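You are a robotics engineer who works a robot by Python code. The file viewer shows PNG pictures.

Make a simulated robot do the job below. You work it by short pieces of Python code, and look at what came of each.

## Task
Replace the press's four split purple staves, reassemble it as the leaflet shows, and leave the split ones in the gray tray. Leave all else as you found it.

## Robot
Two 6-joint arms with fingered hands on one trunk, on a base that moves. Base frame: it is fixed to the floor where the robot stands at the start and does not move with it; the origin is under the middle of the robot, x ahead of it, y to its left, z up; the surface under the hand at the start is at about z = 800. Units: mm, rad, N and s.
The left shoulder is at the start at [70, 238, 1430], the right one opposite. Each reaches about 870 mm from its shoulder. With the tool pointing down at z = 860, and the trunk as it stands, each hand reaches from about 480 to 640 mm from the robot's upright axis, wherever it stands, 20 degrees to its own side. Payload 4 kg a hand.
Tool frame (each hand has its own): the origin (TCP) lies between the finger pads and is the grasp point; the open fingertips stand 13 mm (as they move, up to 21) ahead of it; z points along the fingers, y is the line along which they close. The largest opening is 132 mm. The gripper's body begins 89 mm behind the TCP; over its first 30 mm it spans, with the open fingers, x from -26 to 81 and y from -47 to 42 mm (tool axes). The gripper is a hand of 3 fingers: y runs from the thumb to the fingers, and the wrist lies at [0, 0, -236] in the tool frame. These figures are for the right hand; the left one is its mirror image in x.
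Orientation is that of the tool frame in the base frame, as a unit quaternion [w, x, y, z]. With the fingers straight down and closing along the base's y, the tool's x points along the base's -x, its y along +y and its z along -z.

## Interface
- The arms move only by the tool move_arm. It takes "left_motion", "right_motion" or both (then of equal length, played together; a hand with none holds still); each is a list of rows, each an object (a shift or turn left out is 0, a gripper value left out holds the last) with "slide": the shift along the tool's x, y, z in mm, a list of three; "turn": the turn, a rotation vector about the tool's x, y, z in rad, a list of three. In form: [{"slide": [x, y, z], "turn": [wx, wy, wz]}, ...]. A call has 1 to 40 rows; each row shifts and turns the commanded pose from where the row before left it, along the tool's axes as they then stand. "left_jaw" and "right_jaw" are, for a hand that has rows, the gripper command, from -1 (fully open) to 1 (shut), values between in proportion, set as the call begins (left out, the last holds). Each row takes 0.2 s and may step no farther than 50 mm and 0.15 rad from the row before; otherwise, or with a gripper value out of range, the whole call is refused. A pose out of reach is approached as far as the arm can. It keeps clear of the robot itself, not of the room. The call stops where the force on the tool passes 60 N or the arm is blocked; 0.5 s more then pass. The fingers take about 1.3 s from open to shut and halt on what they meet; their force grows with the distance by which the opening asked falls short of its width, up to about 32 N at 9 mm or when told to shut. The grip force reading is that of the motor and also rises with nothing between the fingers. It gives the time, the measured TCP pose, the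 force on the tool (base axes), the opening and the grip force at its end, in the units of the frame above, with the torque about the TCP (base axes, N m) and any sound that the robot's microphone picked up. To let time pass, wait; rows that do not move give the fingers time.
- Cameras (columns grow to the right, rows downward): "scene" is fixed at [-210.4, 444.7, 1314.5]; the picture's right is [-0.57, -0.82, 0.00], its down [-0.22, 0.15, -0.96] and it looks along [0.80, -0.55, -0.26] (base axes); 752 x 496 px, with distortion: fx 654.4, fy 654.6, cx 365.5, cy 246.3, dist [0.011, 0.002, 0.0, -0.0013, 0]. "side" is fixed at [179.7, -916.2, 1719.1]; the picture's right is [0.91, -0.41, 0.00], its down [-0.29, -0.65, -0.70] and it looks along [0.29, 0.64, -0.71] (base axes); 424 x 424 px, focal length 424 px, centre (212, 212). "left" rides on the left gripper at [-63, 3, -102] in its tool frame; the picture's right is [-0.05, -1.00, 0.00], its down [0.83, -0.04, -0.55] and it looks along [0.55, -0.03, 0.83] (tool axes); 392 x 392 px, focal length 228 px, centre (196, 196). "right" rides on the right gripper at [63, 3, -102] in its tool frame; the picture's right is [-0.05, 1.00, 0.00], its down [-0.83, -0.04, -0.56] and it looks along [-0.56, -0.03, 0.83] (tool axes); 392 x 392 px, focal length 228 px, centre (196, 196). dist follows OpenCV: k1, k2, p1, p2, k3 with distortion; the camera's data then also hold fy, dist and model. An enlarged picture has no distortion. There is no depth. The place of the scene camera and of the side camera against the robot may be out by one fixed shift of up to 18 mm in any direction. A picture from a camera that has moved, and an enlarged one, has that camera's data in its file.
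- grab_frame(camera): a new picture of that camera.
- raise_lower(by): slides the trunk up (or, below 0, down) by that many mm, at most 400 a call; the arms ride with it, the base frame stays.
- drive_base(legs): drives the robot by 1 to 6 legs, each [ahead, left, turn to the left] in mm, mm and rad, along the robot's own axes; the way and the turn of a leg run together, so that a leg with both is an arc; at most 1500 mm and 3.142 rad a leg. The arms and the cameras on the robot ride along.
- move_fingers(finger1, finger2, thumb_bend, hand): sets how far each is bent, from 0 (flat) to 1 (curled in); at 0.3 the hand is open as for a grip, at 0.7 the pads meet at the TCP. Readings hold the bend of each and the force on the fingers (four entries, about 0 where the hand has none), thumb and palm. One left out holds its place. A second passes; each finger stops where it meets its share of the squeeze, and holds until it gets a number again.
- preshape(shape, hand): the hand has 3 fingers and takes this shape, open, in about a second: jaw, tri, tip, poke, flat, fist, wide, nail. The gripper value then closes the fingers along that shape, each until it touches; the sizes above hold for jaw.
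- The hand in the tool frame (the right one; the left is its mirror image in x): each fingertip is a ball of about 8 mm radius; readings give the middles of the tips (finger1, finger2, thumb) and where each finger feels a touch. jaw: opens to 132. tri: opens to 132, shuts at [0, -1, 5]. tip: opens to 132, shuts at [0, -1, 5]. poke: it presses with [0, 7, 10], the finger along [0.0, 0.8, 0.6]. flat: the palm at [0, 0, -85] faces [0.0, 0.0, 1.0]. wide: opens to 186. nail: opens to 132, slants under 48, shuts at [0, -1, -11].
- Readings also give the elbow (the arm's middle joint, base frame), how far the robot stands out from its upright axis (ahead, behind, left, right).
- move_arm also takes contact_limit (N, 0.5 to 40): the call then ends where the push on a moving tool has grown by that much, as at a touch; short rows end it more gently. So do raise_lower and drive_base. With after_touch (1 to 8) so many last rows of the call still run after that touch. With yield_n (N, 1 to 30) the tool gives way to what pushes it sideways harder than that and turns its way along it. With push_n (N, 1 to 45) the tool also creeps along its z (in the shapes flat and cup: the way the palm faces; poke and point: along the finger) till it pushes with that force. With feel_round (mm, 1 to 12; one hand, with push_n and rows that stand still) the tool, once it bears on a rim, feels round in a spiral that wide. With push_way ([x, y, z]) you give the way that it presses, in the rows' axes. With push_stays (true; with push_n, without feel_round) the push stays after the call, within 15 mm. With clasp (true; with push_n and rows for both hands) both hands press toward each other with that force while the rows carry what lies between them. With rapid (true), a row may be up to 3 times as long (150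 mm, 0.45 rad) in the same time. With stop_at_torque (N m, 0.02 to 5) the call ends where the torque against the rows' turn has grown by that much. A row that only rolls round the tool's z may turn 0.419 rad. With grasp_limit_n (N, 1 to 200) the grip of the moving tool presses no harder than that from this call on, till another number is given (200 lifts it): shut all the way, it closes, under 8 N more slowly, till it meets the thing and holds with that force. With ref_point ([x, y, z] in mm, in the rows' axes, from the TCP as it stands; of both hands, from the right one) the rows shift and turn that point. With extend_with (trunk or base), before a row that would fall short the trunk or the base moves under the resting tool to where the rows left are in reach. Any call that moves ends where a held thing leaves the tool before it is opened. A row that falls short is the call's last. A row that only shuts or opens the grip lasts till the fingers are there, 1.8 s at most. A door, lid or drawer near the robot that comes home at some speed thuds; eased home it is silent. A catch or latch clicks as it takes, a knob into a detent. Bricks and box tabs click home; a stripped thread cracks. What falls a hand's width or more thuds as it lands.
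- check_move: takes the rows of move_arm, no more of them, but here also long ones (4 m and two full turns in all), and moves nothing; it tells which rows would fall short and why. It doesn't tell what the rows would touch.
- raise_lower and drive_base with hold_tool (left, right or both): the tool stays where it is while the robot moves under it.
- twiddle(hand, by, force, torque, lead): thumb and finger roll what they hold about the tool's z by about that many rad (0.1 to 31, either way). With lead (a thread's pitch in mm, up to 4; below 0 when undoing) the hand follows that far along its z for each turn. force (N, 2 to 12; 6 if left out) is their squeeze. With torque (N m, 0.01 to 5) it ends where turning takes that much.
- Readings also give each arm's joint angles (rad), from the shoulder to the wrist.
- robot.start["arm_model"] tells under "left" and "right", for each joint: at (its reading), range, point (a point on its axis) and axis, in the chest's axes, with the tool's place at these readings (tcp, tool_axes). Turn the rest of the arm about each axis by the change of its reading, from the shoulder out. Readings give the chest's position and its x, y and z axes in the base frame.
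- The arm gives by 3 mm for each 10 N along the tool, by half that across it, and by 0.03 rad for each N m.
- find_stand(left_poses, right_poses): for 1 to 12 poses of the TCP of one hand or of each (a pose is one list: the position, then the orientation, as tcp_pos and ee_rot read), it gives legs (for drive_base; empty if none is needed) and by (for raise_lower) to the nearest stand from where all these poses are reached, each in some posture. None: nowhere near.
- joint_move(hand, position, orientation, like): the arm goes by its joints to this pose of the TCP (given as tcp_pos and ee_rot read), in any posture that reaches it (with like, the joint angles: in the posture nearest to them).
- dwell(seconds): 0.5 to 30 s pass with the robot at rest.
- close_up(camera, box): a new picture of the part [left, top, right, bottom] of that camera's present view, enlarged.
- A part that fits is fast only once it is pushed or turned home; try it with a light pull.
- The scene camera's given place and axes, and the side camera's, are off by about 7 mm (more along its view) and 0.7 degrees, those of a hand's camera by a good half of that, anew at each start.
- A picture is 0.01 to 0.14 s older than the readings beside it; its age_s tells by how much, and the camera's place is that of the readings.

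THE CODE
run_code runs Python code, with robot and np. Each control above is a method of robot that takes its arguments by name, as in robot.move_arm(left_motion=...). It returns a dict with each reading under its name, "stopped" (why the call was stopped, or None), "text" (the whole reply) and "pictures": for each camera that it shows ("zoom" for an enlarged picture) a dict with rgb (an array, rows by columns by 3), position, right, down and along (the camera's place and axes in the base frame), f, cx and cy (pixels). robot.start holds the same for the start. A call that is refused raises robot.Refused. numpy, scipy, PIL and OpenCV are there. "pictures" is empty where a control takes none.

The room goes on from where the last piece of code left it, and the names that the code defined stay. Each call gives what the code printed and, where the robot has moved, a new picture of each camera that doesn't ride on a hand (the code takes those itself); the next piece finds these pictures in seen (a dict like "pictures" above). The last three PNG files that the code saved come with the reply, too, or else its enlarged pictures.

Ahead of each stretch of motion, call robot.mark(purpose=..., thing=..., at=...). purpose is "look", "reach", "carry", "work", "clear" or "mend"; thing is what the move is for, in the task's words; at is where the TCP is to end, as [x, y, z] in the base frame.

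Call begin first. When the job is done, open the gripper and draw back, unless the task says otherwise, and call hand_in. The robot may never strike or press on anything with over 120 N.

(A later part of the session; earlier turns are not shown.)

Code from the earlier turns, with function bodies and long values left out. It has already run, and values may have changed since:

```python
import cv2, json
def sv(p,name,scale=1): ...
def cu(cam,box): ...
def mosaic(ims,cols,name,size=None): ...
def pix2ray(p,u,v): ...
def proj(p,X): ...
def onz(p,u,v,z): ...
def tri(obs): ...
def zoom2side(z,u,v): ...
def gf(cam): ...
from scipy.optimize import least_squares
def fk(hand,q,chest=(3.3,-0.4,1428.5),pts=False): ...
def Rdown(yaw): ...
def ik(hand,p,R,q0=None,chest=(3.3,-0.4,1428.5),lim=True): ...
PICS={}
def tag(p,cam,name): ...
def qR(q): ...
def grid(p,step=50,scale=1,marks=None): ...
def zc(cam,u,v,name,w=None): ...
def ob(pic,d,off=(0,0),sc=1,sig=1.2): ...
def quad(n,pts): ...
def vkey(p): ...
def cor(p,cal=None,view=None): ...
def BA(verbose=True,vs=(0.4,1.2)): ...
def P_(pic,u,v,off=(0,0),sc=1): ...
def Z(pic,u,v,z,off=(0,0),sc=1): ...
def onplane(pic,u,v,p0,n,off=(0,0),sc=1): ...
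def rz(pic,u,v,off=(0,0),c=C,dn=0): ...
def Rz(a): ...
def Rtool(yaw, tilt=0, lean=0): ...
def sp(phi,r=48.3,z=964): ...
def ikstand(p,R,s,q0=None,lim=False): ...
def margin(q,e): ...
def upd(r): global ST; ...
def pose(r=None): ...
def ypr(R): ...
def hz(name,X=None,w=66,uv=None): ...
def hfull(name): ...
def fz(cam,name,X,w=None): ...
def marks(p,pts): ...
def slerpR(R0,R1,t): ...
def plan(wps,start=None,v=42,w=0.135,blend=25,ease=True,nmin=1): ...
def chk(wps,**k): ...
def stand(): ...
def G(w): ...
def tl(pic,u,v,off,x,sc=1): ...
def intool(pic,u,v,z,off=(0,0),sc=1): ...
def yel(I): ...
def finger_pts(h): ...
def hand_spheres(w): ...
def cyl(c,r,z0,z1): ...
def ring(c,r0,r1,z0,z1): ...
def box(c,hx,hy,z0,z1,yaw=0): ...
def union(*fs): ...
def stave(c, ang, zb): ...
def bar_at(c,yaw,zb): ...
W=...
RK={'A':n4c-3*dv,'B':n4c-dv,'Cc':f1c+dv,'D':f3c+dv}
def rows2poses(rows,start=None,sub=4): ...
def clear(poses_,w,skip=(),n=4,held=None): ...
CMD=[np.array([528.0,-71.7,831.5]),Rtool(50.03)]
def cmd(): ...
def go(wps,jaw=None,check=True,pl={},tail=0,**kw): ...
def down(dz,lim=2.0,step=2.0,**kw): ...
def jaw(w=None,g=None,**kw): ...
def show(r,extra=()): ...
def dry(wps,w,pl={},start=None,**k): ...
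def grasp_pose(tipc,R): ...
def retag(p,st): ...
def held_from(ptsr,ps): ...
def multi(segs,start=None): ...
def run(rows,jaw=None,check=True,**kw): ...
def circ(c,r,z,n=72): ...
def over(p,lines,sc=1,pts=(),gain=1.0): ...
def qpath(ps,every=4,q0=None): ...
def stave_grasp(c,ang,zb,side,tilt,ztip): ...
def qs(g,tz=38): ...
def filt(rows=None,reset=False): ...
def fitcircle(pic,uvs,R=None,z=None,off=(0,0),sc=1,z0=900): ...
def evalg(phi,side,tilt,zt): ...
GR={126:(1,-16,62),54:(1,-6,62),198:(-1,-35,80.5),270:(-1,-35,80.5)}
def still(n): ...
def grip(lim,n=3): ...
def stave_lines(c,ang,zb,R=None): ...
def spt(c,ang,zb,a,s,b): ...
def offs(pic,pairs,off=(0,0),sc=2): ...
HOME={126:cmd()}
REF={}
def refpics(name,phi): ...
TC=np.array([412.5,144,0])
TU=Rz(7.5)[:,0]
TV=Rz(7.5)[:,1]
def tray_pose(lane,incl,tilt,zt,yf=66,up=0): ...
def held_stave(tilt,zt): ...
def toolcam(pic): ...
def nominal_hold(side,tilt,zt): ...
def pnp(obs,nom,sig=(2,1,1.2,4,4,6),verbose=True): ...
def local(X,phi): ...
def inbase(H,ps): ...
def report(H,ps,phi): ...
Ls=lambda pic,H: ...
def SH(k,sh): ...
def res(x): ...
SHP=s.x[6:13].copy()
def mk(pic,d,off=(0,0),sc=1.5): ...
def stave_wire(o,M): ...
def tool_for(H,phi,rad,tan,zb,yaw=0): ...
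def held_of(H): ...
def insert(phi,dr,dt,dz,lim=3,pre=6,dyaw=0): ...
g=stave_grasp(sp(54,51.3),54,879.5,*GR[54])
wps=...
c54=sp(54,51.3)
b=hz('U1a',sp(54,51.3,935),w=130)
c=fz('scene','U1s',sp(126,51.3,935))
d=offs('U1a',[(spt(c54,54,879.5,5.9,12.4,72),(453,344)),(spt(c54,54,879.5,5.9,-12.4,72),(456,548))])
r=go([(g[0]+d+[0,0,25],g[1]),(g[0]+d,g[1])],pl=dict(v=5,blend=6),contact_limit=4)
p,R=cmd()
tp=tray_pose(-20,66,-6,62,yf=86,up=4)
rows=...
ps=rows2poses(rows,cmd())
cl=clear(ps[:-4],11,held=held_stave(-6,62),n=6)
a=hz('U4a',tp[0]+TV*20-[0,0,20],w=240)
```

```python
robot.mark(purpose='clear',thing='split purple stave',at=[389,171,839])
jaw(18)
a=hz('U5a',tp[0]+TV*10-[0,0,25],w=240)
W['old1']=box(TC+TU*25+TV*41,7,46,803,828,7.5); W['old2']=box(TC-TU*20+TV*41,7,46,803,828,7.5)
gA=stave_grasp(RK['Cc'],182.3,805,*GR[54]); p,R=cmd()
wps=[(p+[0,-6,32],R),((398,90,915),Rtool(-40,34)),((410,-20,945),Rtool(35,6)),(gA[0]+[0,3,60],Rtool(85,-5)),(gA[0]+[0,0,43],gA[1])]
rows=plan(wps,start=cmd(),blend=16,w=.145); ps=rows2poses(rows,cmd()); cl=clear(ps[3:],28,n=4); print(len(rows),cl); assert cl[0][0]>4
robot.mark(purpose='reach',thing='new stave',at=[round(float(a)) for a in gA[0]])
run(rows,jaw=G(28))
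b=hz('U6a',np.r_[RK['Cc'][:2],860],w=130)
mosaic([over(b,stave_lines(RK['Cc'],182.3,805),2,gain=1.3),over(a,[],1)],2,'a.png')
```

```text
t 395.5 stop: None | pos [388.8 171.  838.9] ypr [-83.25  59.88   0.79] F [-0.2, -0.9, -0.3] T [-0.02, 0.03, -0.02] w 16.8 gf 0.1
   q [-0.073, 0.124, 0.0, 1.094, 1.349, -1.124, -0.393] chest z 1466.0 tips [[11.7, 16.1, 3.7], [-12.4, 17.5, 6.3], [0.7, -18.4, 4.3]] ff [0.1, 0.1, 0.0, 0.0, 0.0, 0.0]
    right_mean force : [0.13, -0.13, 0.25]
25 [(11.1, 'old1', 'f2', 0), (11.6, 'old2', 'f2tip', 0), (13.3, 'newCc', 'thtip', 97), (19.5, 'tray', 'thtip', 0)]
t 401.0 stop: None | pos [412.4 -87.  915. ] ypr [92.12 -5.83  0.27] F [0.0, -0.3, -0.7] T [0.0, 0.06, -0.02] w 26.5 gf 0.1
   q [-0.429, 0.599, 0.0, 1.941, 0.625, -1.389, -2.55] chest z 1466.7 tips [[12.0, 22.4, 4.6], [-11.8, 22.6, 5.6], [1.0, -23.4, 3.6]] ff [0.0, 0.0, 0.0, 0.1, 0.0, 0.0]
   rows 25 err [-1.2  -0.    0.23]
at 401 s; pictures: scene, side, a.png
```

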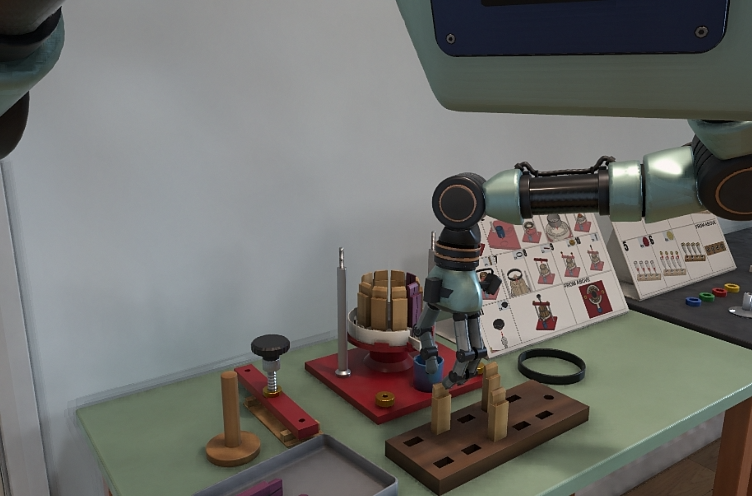

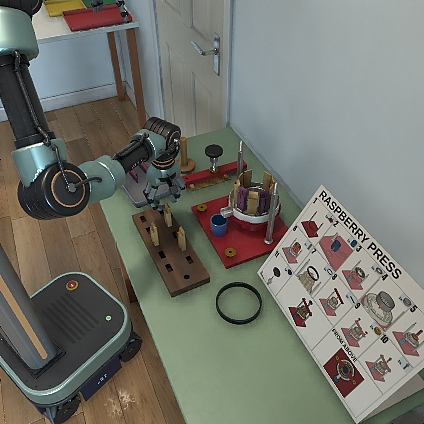

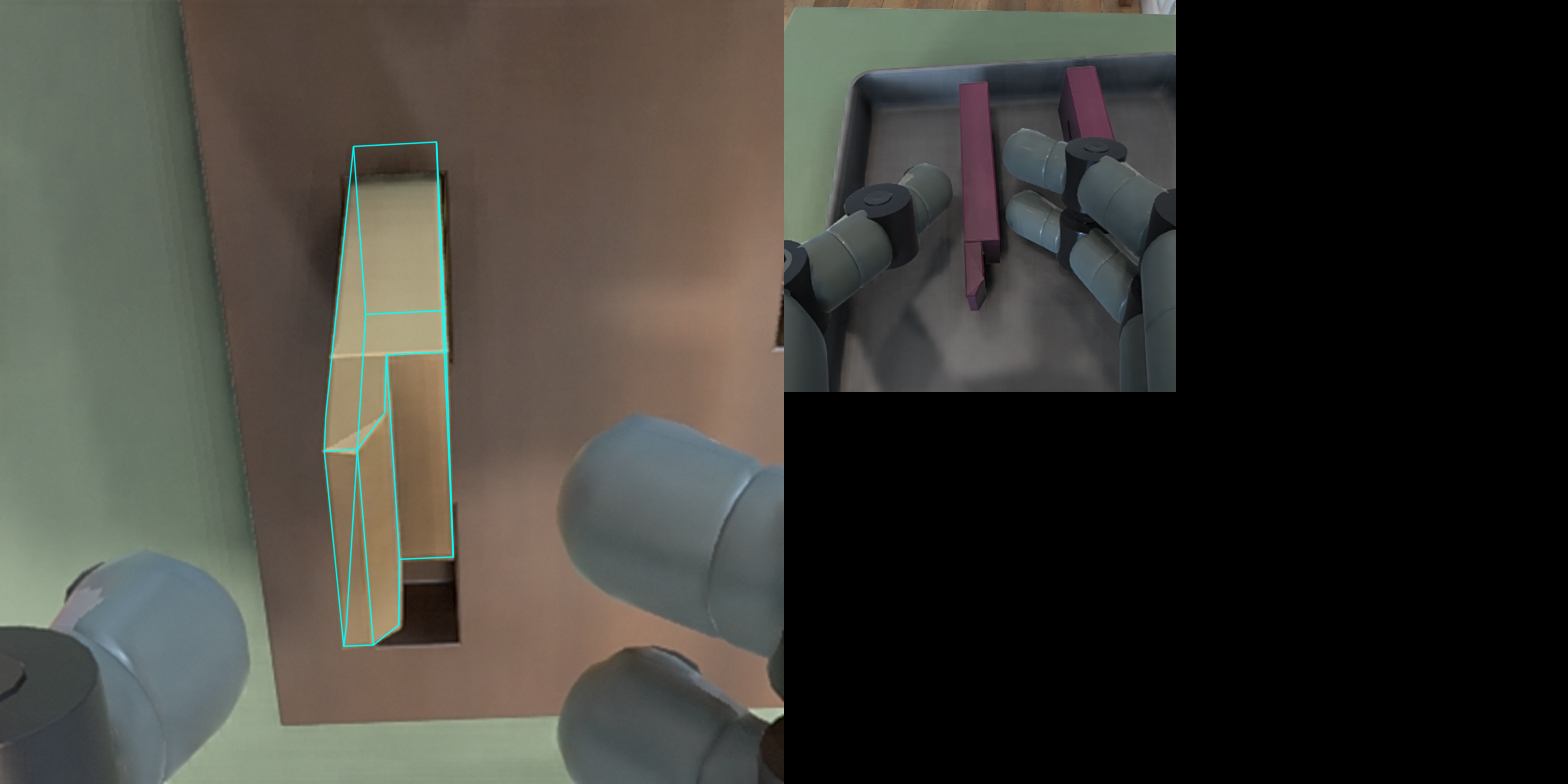

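```python
d=offs('U6a',[(spt(RK['Cc'],182.3,805,5.9,12.4,72),(448,350)),(spt(RK['Cc'],182.3,805,5.9,-12.4,72),(454,559))]); d[2]=0
go([(gA[0]+d+[0,0,28],gA[1]),(gA[0]+d,gA[1])],pl=dict(v=15,blend=6))
grip(14,4)
robot.mark(purpose='carry',thing='new stave',at=[round(float(a)) for a in gA[0]+[0,0,32]])
p,R=cmd()
go([(p+[0,0,32],R)],pl=dict(v=9))
del W['newCc']
hz('U7t',cmd()[0],w=110); hz('U7a',cmd()[0]-[0,0,50],w=80)
mosaic([over('U7t',[],1.5,gain=1.3),over('U7a',[],1.5,gain=1.3)],2,'a.png')
```

```text
offsets [[-0.24, -0.15], [-0.15, 0.35]]
   shift in commanded frame [-0.33 -0.14  0.08]
t 402.5 stop: None | pos [413.9 -86.4 871.4] ypr [92.27 -5.92  0.04] F [-0.6, 0.3, 0.1] T [-0.01, -0.02, -0.01] w 26.5 gf 0.0
   q [-0.386, 0.492, 0.0, 1.791, 0.557, -1.33, -2.66] chest z 1466.7 tips [[12.0, 22.4, 4.6], [-11.8, 22.6, 5.6], [1.0, -23.4, 3.6]] ff [0.1, 0.0, 0.1, 0.0, 0.1, 0.0]
   rows 5 err [ 0.63  0.73 -0.37]
t 404.2 stop: None | pos [413.5 -86.8 871.3] ypr [92.27 -5.92  0.04] F [-0.2, -0.9, -0.4] T [-0.02, 0.01, -0.01] w 8.4 gf 13.7
   q [-0.387, 0.494, 0.0, 1.792, 0.557, -1.33, -2.66] chest z 1466.7 tips [[12.0, 11.8, 4.9], [-11.7, 10.5, 5.1], [0.1, -13.4, 3.9]] ff [6.6, 6.9, 0.0, 0.0, 13.2, 0.0]
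    right_mean force : [-0.25, -0.19, 0.15]
    right_touch : [[11.4, 5.7, 5.1], [-11.3, 5.3, 5.1], [0.2, -6.2, 3.9]]
t 405.9 stop: None | pos [414.2 -87.6 903.9] ypr [92.27 -5.92  0.04] F [0.5, 1.3, -0.3] T [0.0, -0.01, -0.01] w 8.5 gf 13.9
   q [-0.414, 0.569, 0.0, 1.899, 0.609, -1.381, -2.585] chest z 1466.7 tips [[12.0, 11.8, 4.9], [-11.7, 10.5, 5.1], [0.1, -13.4, 3.9]] ff [6.6, 6.8, 0.0, 0.1, 13.4, 0.1]
    right_touch : [[12.0, 6.6, 5.1], [-11.9, 5.3, 5.0], [0.6, -6.3, 4.6]]
   rows 6 err [ 0.64 -0.82  0.42]
at 406 s; pictures: scene, side, a.png
```

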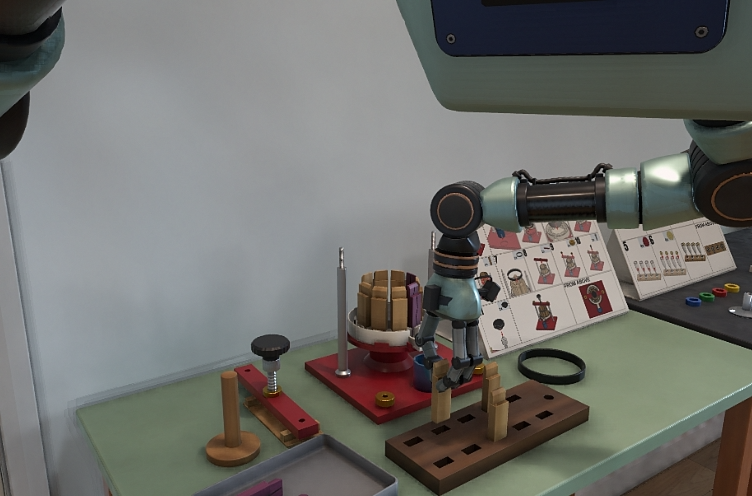

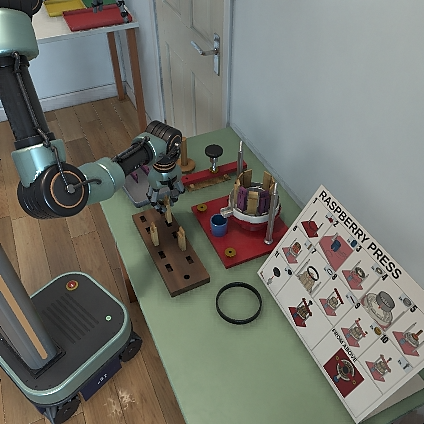

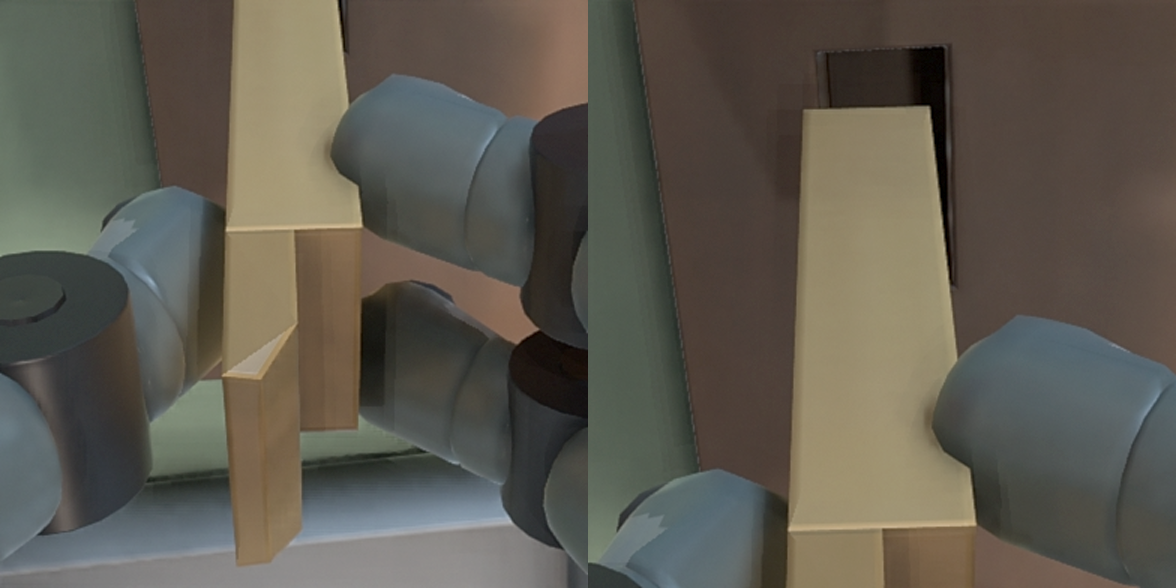

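```python
nom=nominal_hold(*GR[54])
newobs=mk('U7t',{('o',1,'s'):(362,225),('i',1,'s'):(226,229),('o',-1,'s'):(358,429),('i',1,'h'):(223,375),('p',1,'h'):(262,377),('i',-1,'h'):(237,565),('p',-1,'h'):(270,563),('t',1,'c'):(297,323)})+mk('U7a',{('o',1,'f'):(930,105),('i',1,'f'):(804,109)},(588,0))
Hnew=pnp(newobs,nom)
oldobs=mk('O54t',{('o',1,'s'):(373,224),('i',1,'s'):(239,227),('o',-1,'s'):(366,423),('i',1,'h'):(235,375),('p',1,'h'):(273,375),('i',-1,'h'):(245,558),('p',-1,'h'):(277,556)})+mk('O54f',{('o',1,'f'):(951,184)},(588,0))
Hold=pnp(oldobs,nom); report(Hold,(PICS['O54t']['tcp'],PICS['O54t']['R']),54)
print([local(Z('O54f',u,v,896.6,(588,0),1.5),54) for u,v in [(974,181),(977,339)]])
hv=tool_for(Hnew,54,51.3,0,908); print(hv[0],ypr(hv[1]))
p,R=cmd()
rows=multi([([(p+[8,0,45],R),((500,-100,1010),Rtool(45,-10)),((600,-120,1056),Rtool(-10,-6)),(hv[0]+Rz(54)@[2,0,80],hv[1]),(hv[0]+Rz(54)@[2,0,35],hv[1])],dict(blend=12,v=38,w=.145)),([(hv[0]+Rz(54)@[1,0,14],hv[1]),hv],dict(blend=6,v=12))])
ps=rows2poses(rows,cmd()); cl=clear(ps,11,held=held_of(Hnew),n=7); print(len(rows),cl); print(robot.check_move(right_motion=rows)['text']); print([np.round(q[0]-hv[0],1) for q in ps[-41::4]])
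```

```text
dev(a,s,b,rx,ry,rz) [-0.36  0.84  1.49  0.72  1.31 -1.99] sd [0.05 0.19 0.25 0.11 0.08 0.22] res [[-0.3, 0.9], [0.7, 0.6], [-0.7, -0.3], [-0.1, 0.4], [0.7, -1.7], [-0.1, 0.0], [1.1, 0.7], [-1.6, -0.7], [-0.6, 0.2], [0.9, -0.5]]
dev(a,s,b,rx,ry,rz) [ 0.24  0.38  0.12  1.74  0.6  -2.48] sd [0.05 0.21 0.27 0.14 0.09 0.24] res [[-0.3, 1.4], [0.4, 0.5], [-0.7, 0.2], [-0.8, -0.6], [0.3, -1.0], [-0.1, -0.3], [1.4, 0.7], [0.0, -0.4]]
foot (radial,tang,z) [ 52.     2.37 909.78] axes dev deg (about radial,tang,z) [ 1.67  0.48 -2.35]
[array([ 61.12,   8.78, 896.6 ]), array([ 61.14,  -8.95, 896.6 ])]
[ 678.95 -126.01  973.29] [-34.16  -6.74  -1.31]
24 [(4.7, 'sieve', 'held', 96), (6.7, 's18', 'held', 96), (6.7, 's90', 'held', 96), (14.9, 'rack', 'held', 0), (16.6, 'pan', 'held', 96), (19.6, 's126', 'held', 62), (20.9, 'postL', 'f1tip', 64)]
every row is in reach
right fingertips at the last pose, as now bent (base frame): [[676.0, -109.0, 967.0], [695.0, -124.0, 970.0], [672.0, -137.0, 969.0]]
[array([-80.1,   6.4,  81.7]), array([-54.3,   4.7,  81.9]), array([-26.7,   3.2,  80.9]), array([ 0.1,  1.7, 74.7]), array([ 1.2,  1.6, 48.3]), array([ 1.2,  1.6, 35. ]), array([ 1. ,  1.4, 29.9]), array([ 0.8,  1.1, 21.1]), array([ 0.4,  0.6, 10.8]), array([0.2, 0.2, 3.6]), array([0., 0., 0.])]
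at 406 s; pictures: scene, side
```

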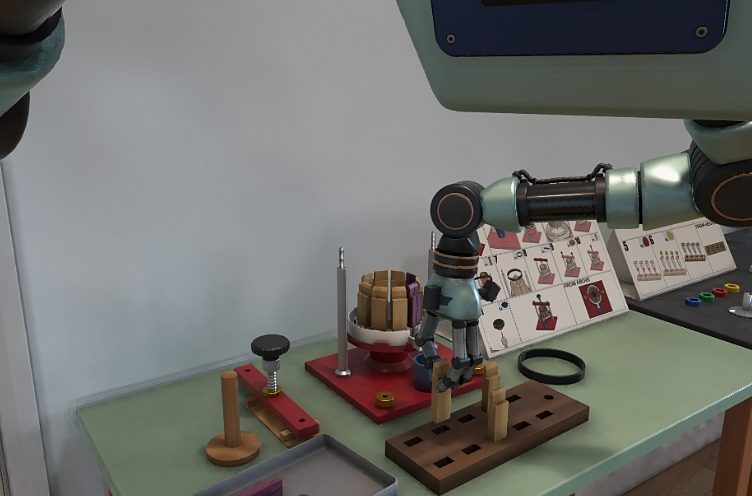

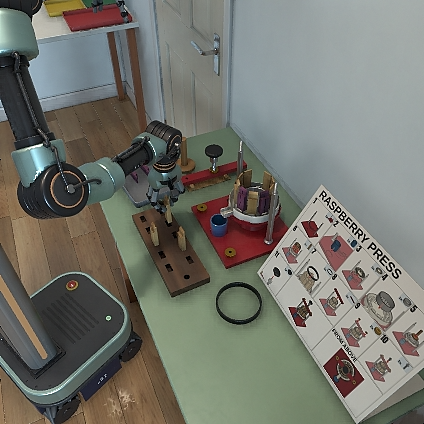

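```python
rows=multi([([(p+[8,0,45],R),((500,-100,1010),Rtool(45,-10)),((600,-120,1056),Rtool(-10,-6)),(hv[0]+Rz(54)@[2,0,80],hv[1])],dict(blend=12,v=38,w=.145)),([(hv[0]+Rz(54)@[2,0,30],hv[1]),hv],dict(blend=6,v=17))])
robot.mark(purpose='carry',thing='new stave',at=[round(float(a)) for a in hv[0]-[0,0,28]])
run(rows)
refpics('N54',54)
ps_=(PICS['N54f']['tcp'],PICS['N54f']['R']); report(Hnew,ps_,54); Ls=stave_wire(*inbase(Hnew,ps_))
mosaic([over('N54t',[],1.5,gain=1.6),over('N54f',[],1.5,gain=1.9),cv2.resize(over('N54d',[],gain=1.6)[150:300,140:290],(588,588),interpolation=cv2.INTER_CUBIC)],3,'a.png')
```

```text
t 412.0 stop: None | pos [ 678.  -125.5  972.6] ypr [-34.14  -6.79  -1.73] F [0.0, -0.1, -0.2] T [-0.01, 0.01, 0.0] w 8.5 gf 14.3
   q [0.375, 0.534, 0.0, 1.196, 0.426, -1.515, -0.728] chest z 1466.7 tips [[11.6, 11.1, 4.9], [-11.7, 10.5, 5.1], [0.1, -13.4, 3.9]] ff [6.4, 7.2, 0.1, 0.0, 13.5, 0.1]
    right_touch : [[11.8, 6.6, 4.6], [-10.7, 5.2, 5.2], [-0.1, -6.9, 3.9]]
   rows 25 err [-0.95  0.5  -0.69]
foot (radial,tang,z) [ 51.74   1.21 907.23] axes dev deg (about radial,tang,z) [ 0.02 -0.37  0.03]
at 412 s; pictures: scene, side, a.png
```

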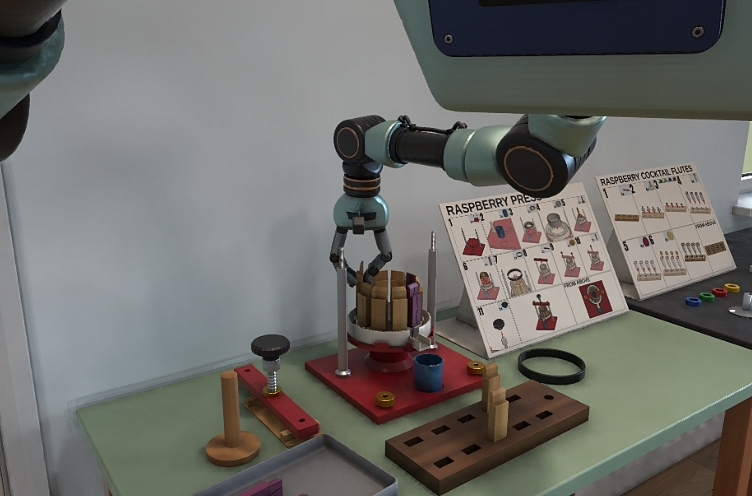

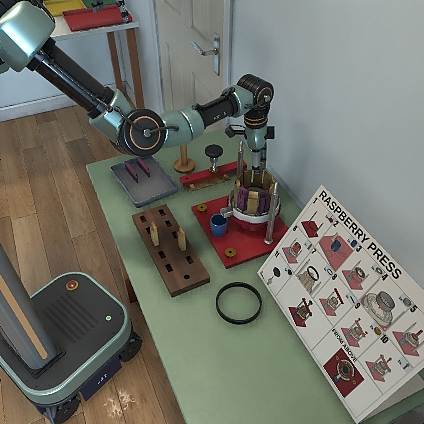

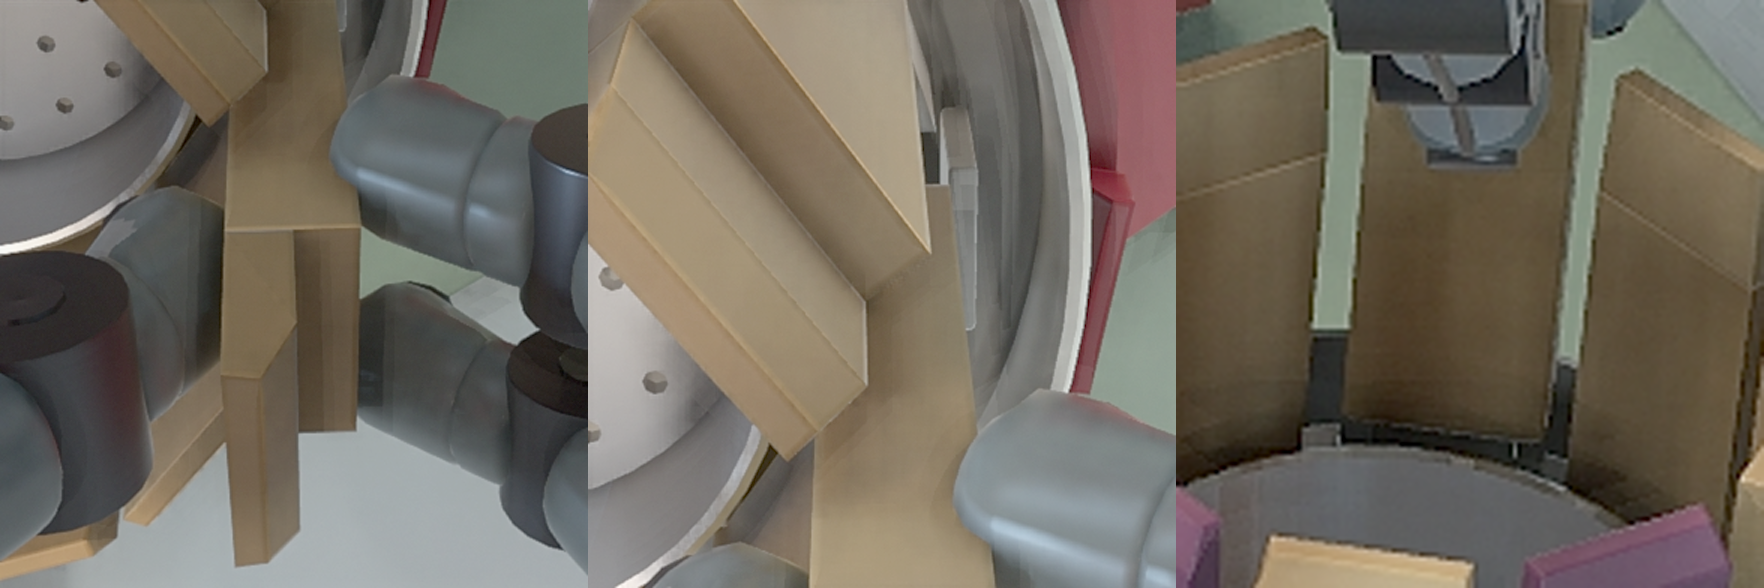

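```python
def footerr(pic,phi,ft,zf,wl,off=(588,0),sc=1.5,sg=1):
    F=local(Z(pic,*ft,zf,off,sc),phi); Wl=np.array([local(Z(pic,u,v,896.6,off,sc),phi) for u,v in wl]); m=Wl.mean(0)
    e=np.array([F[0]-(m[0]-3.4),F[1]-(m[1]+sg*12.4)]); print('foot',F,'wall',Wl.tolist(),'err r,t',e); return e
e=footerr('N54f',54,(948,184),909.3,[(977,168),(976,327)])
print('side cam:',[local(onplane('N54d',(u-1176+.5)/3.92-.5+140,(v+.5)/3.92-.5+150,sp(54,45.4),Rz(54)[:,0]),54) for u,v in [(1343,416),(1545,437),(1342,428),(1302,424)]])
```

```text
foot [ 57.33  13.05 909.3 ] wall [[60.913754488888955, 9.666295234592102, 896.6], [61.00835815821176, -7.892847164731821, 896.6]] err r,t [-0.23 -0.24]
side cam: [array([ 45.4 ,  12.33, 909.41]), array([ 45.4 , -12.68, 910.42]), array([ 45.4 ,  12.32, 907.42]), array([ 45.4 ,  17.3 , 907.19])]
at 412 s; pictures: none, as the robot has not moved
```

```python
robot.mark(purpose='carry',thing='new stave',at=[678,-126,945])
insert(54,.2,.2,31)
c=fz('side','I54d',sp(54,51.3,935)); a=hz('I54',sp(54,51.3,925),w=160)
mosaic([over(c,[],496/424,gain=1.4),over(a,[],496/392,gain=1.5)],2,'a.png')
```

```text
t 414.9 stop: stopped in row 11 (right hand): the force on the tool changed by as much as was asked; the commanded pose now lies on the row's line, as far along as the tool got | pos [ 678.4 -125.4  945.8] ypr [-34.24  -6.57  -1.67] F [0.2, 0.4, 1.1] T [0.01, 0.01, -0.01] w 8.3 gf 14.4
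   q [0.386, 0.504, 0.0, 1.103, 0.4, -1.436, -0.754] chest z 1466.7 tips [[11.6, 11.1, 4.9], [-11.7, 10.5, 5.1], [0.1, -13.4, 3.9]] ff [6.7, 7.4, 0.1, 0.0, 14.0, 0.0]
    right_touch : [[12.4, 5.4, 4.6], [-11.2, 5.0, 5.2], [-0.4, -7.3, 4.1]]
went down 26.89154749707211
at 415 s; pictures: scene, side, a.png
```

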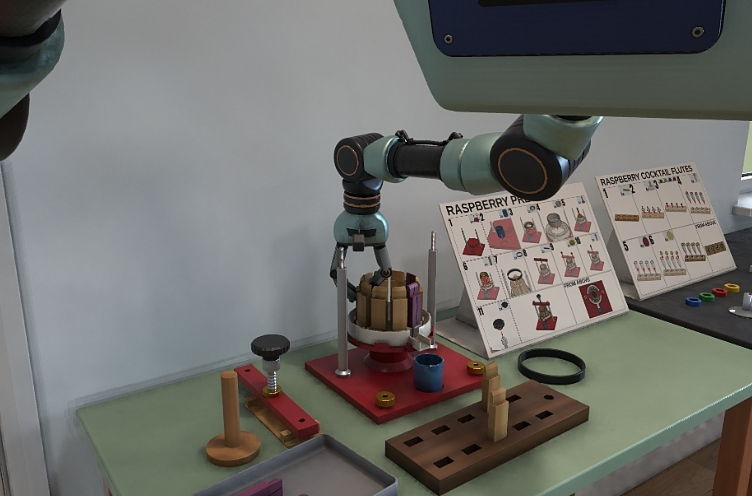

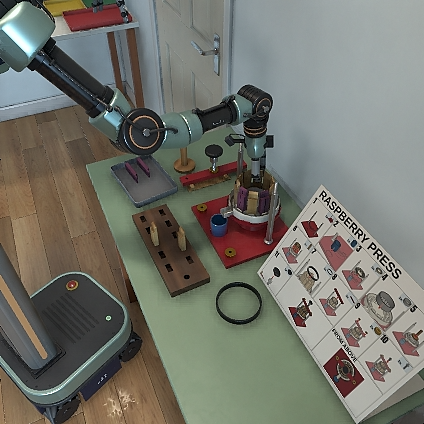

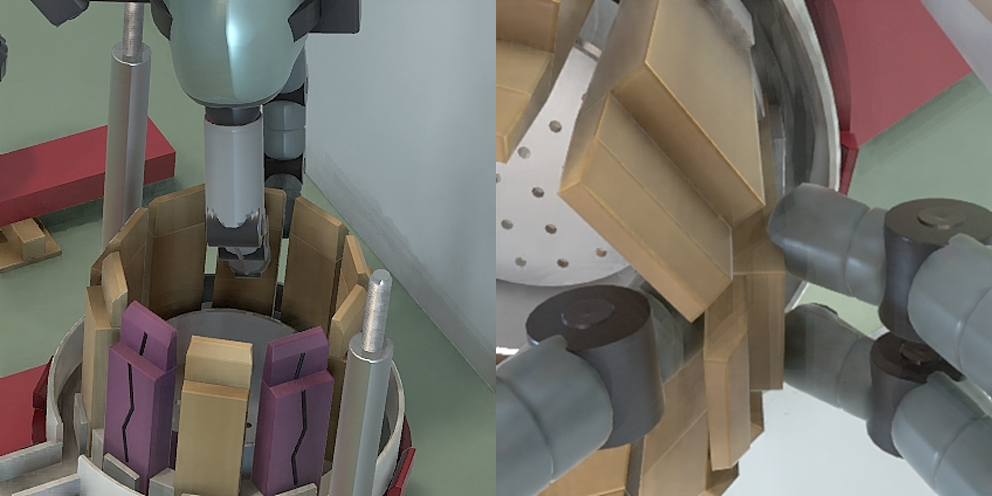

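```python
for a_ in range(18,360,36): W['s%d'%a_]=stave(sp(a_,51.3),a_,879.7)
g=stave_grasp(sp(198,51.3),198,880,*GR[198]); p,R=cmd()
wps=[(p+[0,0,48],R),(sp(90,12,1002),Rtool(-44,-12)),(g[0]+[8,4,34],Rtool(-68,-31)),(g[0]+[0,0,26],g[1])]
rows=plan(wps,start=cmd(),blend=10,v=30,w=.11); ps=rows2poses(rows,cmd()); cl=clear(ps[:14],28,n=3)+clear(ps[10:],20,n=4); print(len(rows),cl); assert min(cl)[0]>3
robot.mark(purpose='clear',thing='new stave',at=[678,-126,992])
jaw(24)
robot.mark(purpose='reach',thing='split purple stave',at=[round(float(a)) for a in g[0]])
run(rows,jaw=G(20))
c198=sp(198,51.3)
b=hz('V1a',sp(198,51.3,950),w=130); c=fz('side','V1d',sp(198,31.3,955))
mosaic([over(b,stave_lines(c198,198,880),2,gain=1.6),over(c,[],1.5,gain=1.3)],2,'a.png')
```

```text
11 [(7.7, 's54', 'thtip', 0), (10.9, 'postL', 'palm', 0), (13.5, 's18', 'thtip', 0), (9.1, 's54', 'f1tip', 0), (9.6, 's162', 'f1tip', 34), (9.6, 's198', 'f1tip', 34), (11.8, 's90', 'f1tip', 0)]
t 416.1 stop: None | pos [ 678.2 -125.6  945.5] ypr [-34.14  -6.79  -1.73] F [0.1, 0.0, 0.5] T [0.0, 0.03, -0.01] w 22.7 gf 0.0
   q [0.386, 0.504, 0.0, 1.101, 0.4, -1.435, -0.756] chest z 1466.7 tips [[12.4, 20.1, 5.0], [-12.0, 19.4, 5.3], [-0.6, -20.2, 4.0]] ff [0.0, 0.0, 0.0, 0.0, 0.0, 0.1]
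    right_mean force : [0.03, -0.17, 0.42]
t 418.7 stop: None | pos [ 602.3 -180.2  988.9] ypr [-71.75 -35.08   0.22] F [-0.6, 0.5, 0.6] T [0.02, -0.02, 0.0] w 19.3 gf 0.0
   q [0.12, 0.403, 0.0, 1.562, -0.211, -1.728, 0.031] chest z 1466.0 tips [[11.6, 17.8, 5.1], [-11.5, 18.2, 4.9], [0.2, -18.7, 4.7]] ff [0.1, 0.1, 0.1, 0.0, 0.0, 0.1]
   rows 11 err [ 0.68 -0.22 -1.37]
at 419 s; pictures: scene, side, a.png
```

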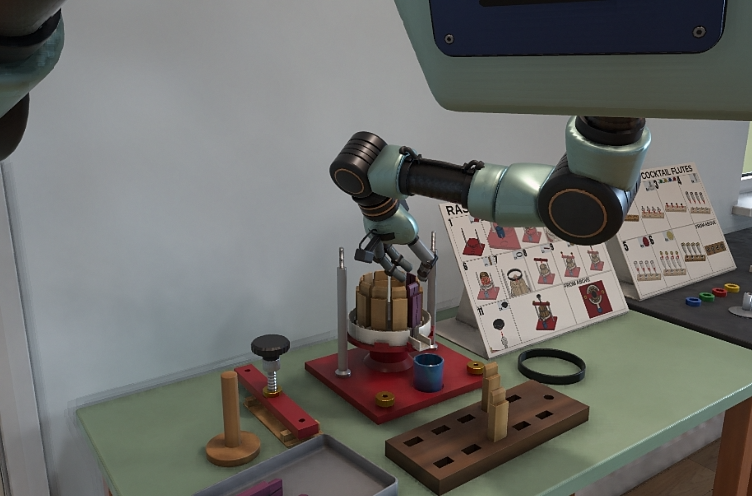

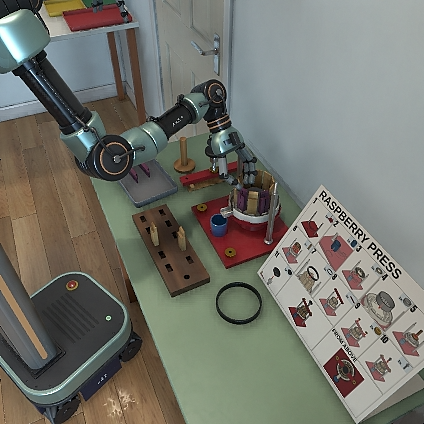

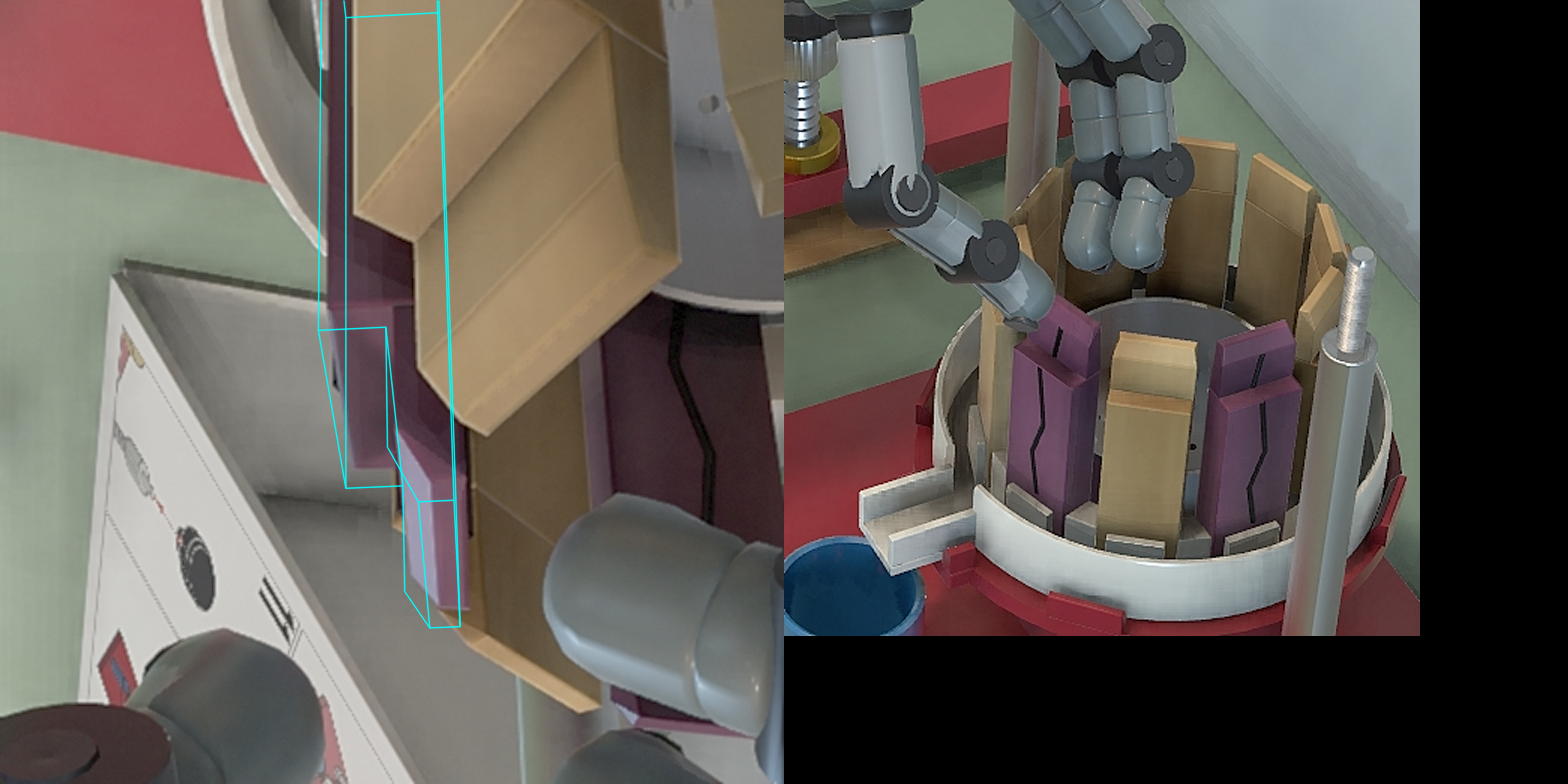

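```python
def kp(c,ang,zb,k): a,s,b=SH(k,SHP); return spt(c,ang,zb,a,s,b)
def offs3(pic,pairs,off=(0,0),sc=2,sig=(1.5,1.5,1.2)):
    q=cor(pic); X=np.array([p_[0] for p_ in pairs]); uv=(np.array([p_[1] for p_ in pairs])-off+.5)/sc-.5
    s=least_squares(lambda d:np.r_[((proj(q,X+d)-uv)/1.2).ravel(),d/np.array(sig)],np.zeros(3),loss='soft_l1')
    print('shift',s.x,'sd',np.sqrt(np.diag(np.linalg.inv(s.jac.T@s.jac))),'res',np.round(proj(q,X+s.x)-uv,1).tolist())
    d=s.x+(CMD[0]-PICS[pic]['tcp']); print('in commanded frame',d); return d
c162=sp(162,51.3)
d=offs3('V1a',[(kp(c198,198,879.3,k),uv) for k,uv in {('i',-1,'h'):(467,473),('p',-1,'h'):(433,476),('i',1,'h'):(470,607),('p',1,'h'):(441,609),('o',1,'s'):(353,468),('o',-1,'s'):(328,304)}.items()]+
  [(kp(c162,162,879.3,k),uv) for k,uv in {('o',1,'s'):(355,214),('t',1,'s'):(416,240),('i',1,'h'):(488,435),('i',-1,'h'):(682,258)}.items()])
print(PICS['V1a']['raw'][0],PICS['V1a']['raw'][2],CMD[0],np.round(Rz(198).T@d,2))
tips=[CMD[0]-d+CMD[1]@np.array(t) for t in ST['right_fingertips']]
c2=fz('scene','V1s',sp(198,31.3,965))
mosaic([over('V1d',stave_lines(c198,198,879.3),1.5,pts=tips,gain=1.3),over(c2,stave_lines(c198,198,879.3),636/496,pts=tips,gain=1.3)],2,'a.png')
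```

```text
shift [ 0.63  1.67 -0.69] sd [0.18 0.48 0.4 ] res [[-0.7, 1.6], [-1.7, 0.9], [-0.0, 0.2], [-0.8, -0.2], [0.7, 0.3], [0.2, 1.2], [1.1, -2.6], [1.8, -0.7], [0.4, -2.1], [-0.7, 0.2]]
in commanded frame [ 0.72  1.46 -0.84]
[ 601.54 -179.05  990.22] [ 602.3 -180.2  988.9] [ 602.  -180.1  989.5] [-1.14 -1.17 -0.84]
at 419 s; pictures: a.png
```

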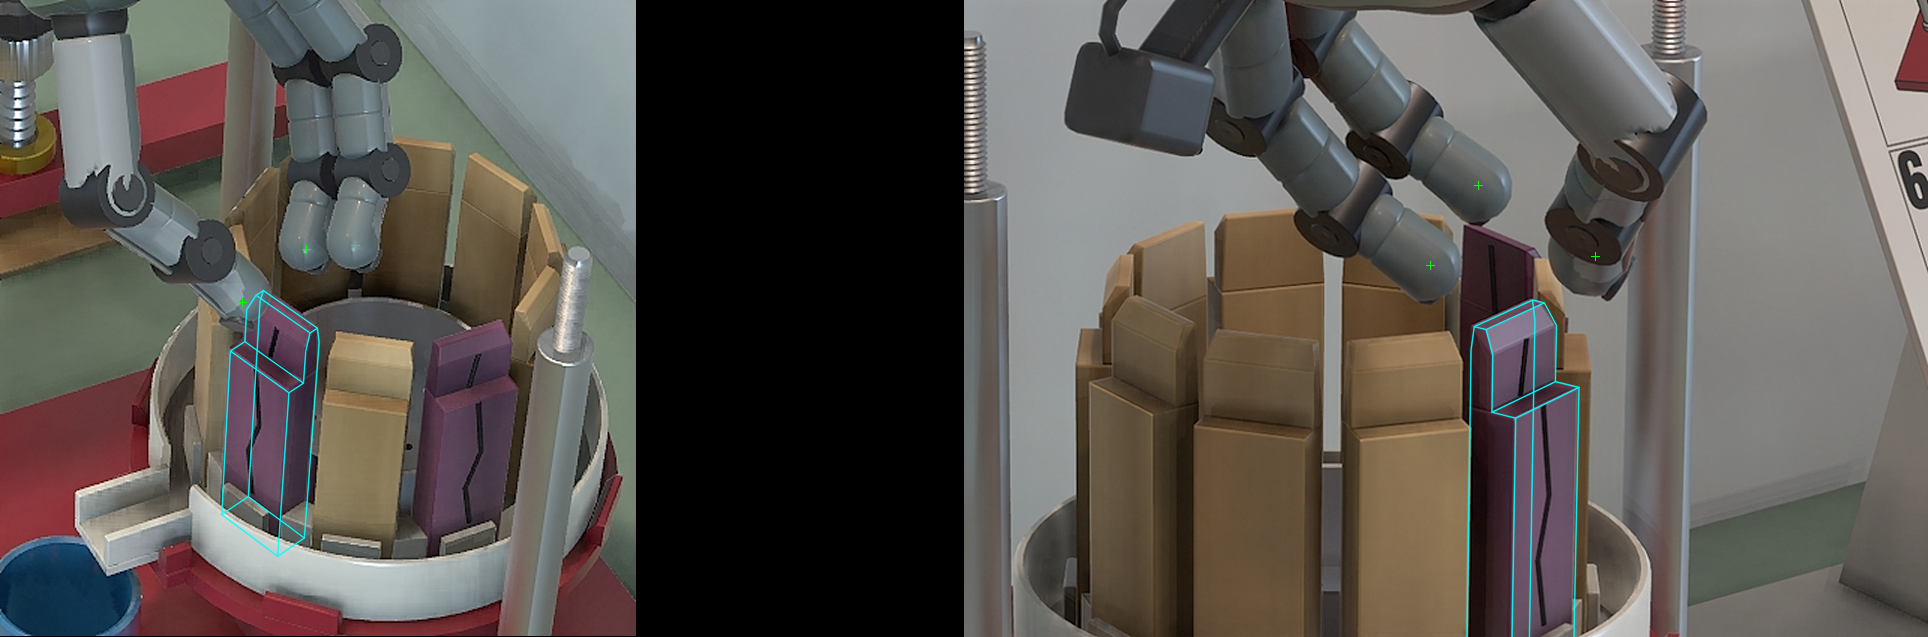

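```python
g=stave_grasp(c198,198,879.3,*GR[198])
r=go([(g[0]+d+[0,0,16],g[1]),(g[0]+d,g[1])],pl=dict(v=5,blend=4),contact_limit=3)
assert not r['stopped']
grip(12,4); HOME[198]=cmd()
robot.mark(purpose='work',thing='split purple stave',at=[round(float(a)) for a in g[0]+[0,0,30]])
p,R=cmd()
go([(p+[0,0,30],R)],pl=dict(v=5),contact_limit=8)
refpics('O198',198); REF[198]=cmd(); hz('O198t',cmd()[0]-[0,0,10],w=110)
mosaic([over('O198t',[],1.5,gain=1.7),over('O198f',[],1.5,gain=1.7),over('O198d',[],588/424,gain=1.4)],3,'a.png')
```

```text
t 420.5 stop: None | pos [ 602.1 -178.5  962.8] ypr [-71.7  -34.98   0.14] F [-0.2, 0.5, 1.1] T [0.01, -0.02, 0.02] w 19.3 gf 0.1
   q [0.124, 0.372, 0.0, 1.48, -0.241, -1.649, 0.047] chest z 1466.0 tips [[11.6, 17.8, 5.1], [-11.5, 18.2, 4.9], [0.2, -18.7, 4.7]] ff [0.0, 0.0, 0.0, 0.0, 0.0, 0.0]
   rows 7 err [-0.27 -0.1  -0.09]
t 422.3 stop: None | pos [ 602.4 -178.3  962.9] ypr [-71.74 -34.92   0.03] F [0.5, 0.9, -0.7] T [-0.04, 0.01, 0.01] w 2.3 gf 12.1
   q [0.124, 0.374, 0.0, 1.48, -0.241, -1.649, 0.047] chest z 1466.0 tips [[11.3, 7.9, 5.1], [-12.2, 8.7, 5.1], [0.0, -10.7, 2.6]] ff [5.5, 5.6, 0.1, 0.1, 11.0, 0.1]
    right_mean force : [-0.06, 0.03, 0.01]
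    right_touch : [[11.6, 3.4, 5.2], [-10.6, 2.3, 5.0], [-0.3, -4.2, 3.3]]
t 424.2 stop: None | pos [ 602.1 -178.8  992.9] ypr [-71.7  -34.98   0.14] F [0.1, -0.3, 0.9] T [0.03, 0.07, 0.0] w 2.3 gf 12.8
   q [0.122, 0.405, 0.0, 1.567, -0.211, -1.733, 0.026] chest z 1466.0 tips [[11.3, 7.9, 5.1], [-12.2, 8.7, 5.1], [0.0, -10.7, 2.6]] ff [5.4, 5.5, 0.1, 0.1, 11.2, 0.0]
    right_touch : [[12.5, 2.1, 5.3], [-12.0, 2.2, 5.2], [-0.2, -4.2, 3.6]]
   rows 8 err [-0.21 -0.4   0.03]
at 424 s; pictures: scene, side, a.png
```

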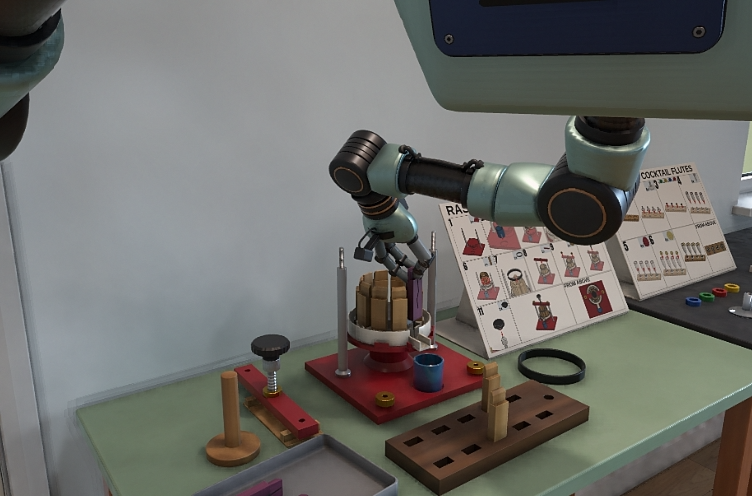

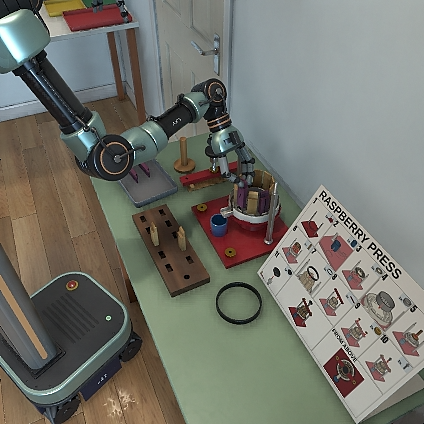

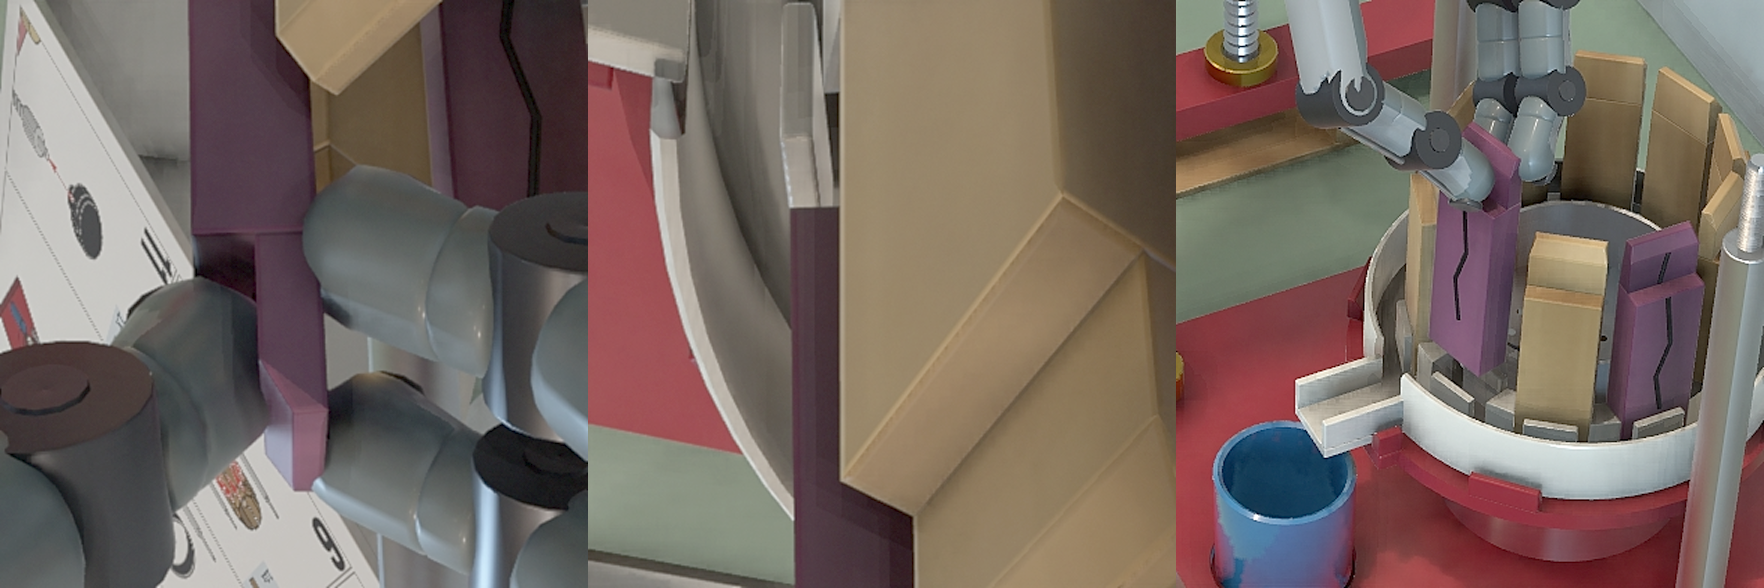

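```python
del W['s198']
hs=held_stave(-35,80.5); p,R=cmd(); u=Rz(198)[:,0]
tp=tray_pose(22,76,-35,80.5,yf=-2,up=5)
rows=multi([([(p+u*10+[0,0,14],R),(p+u*55+[0,5,22],Rtool(-73,-30)),((490,-70,990),Rtool(-78,-5)),((447,45,915),Rtool(-82,30)),(tp[0]+[0,0,25],tp[1]),tp],dict(blend=12,v=38))])
ps=rows2poses(rows,cmd()); cl=clear(ps[:-3],3,held=hs,n=7); print(len(rows),cl,clear([(tp[0]-[0,0,5],tp[1])],16,n=3,held=hs)); assert cl[0][0]>3
robot.mark(purpose='carry',thing='split purple stave',at=[round(float(a)) for a in tp[0]])
run(rows)
down(10,lim=1.2,step=1.5)
a=hz('V4a',tp[0]+TV*30-[0,0,20],w=260)
mosaic([over(a,[],1.3)],1,'a.png')
```

```text
14 [(-4.6, 'old1', 'held', 53), (1.0, 'sieve', 'held', 0), (4.0, 's162', 'held', 0), (6.1, 's234', 'held', 0), (6.7, 'tray', 'f2tip', 53), (18.3, 'table', 'held', 53), (19.2, 'pan', 'held', 1)] [(-7.7, 'old1', 'held', 0), (-2.8, 'tray', 'held', 0), (3.9, 'table', 'held', 0)]
Traceback (most recent call last):
  File "code80", line 5, in <module>
    ps=rows2poses(rows,cmd()); cl=clear(ps[:-3],3,held=hs,n=7); print(len(rows),cl,clear([(tp[0]-[0,0,5],tp[1])],16,n=3,held=hs)); assert cl[0][0]>3
                                                                                                                                          ^^^^^^^^^^
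AssertionError
at 424 s; pictures: none, as the robot has not moved
```

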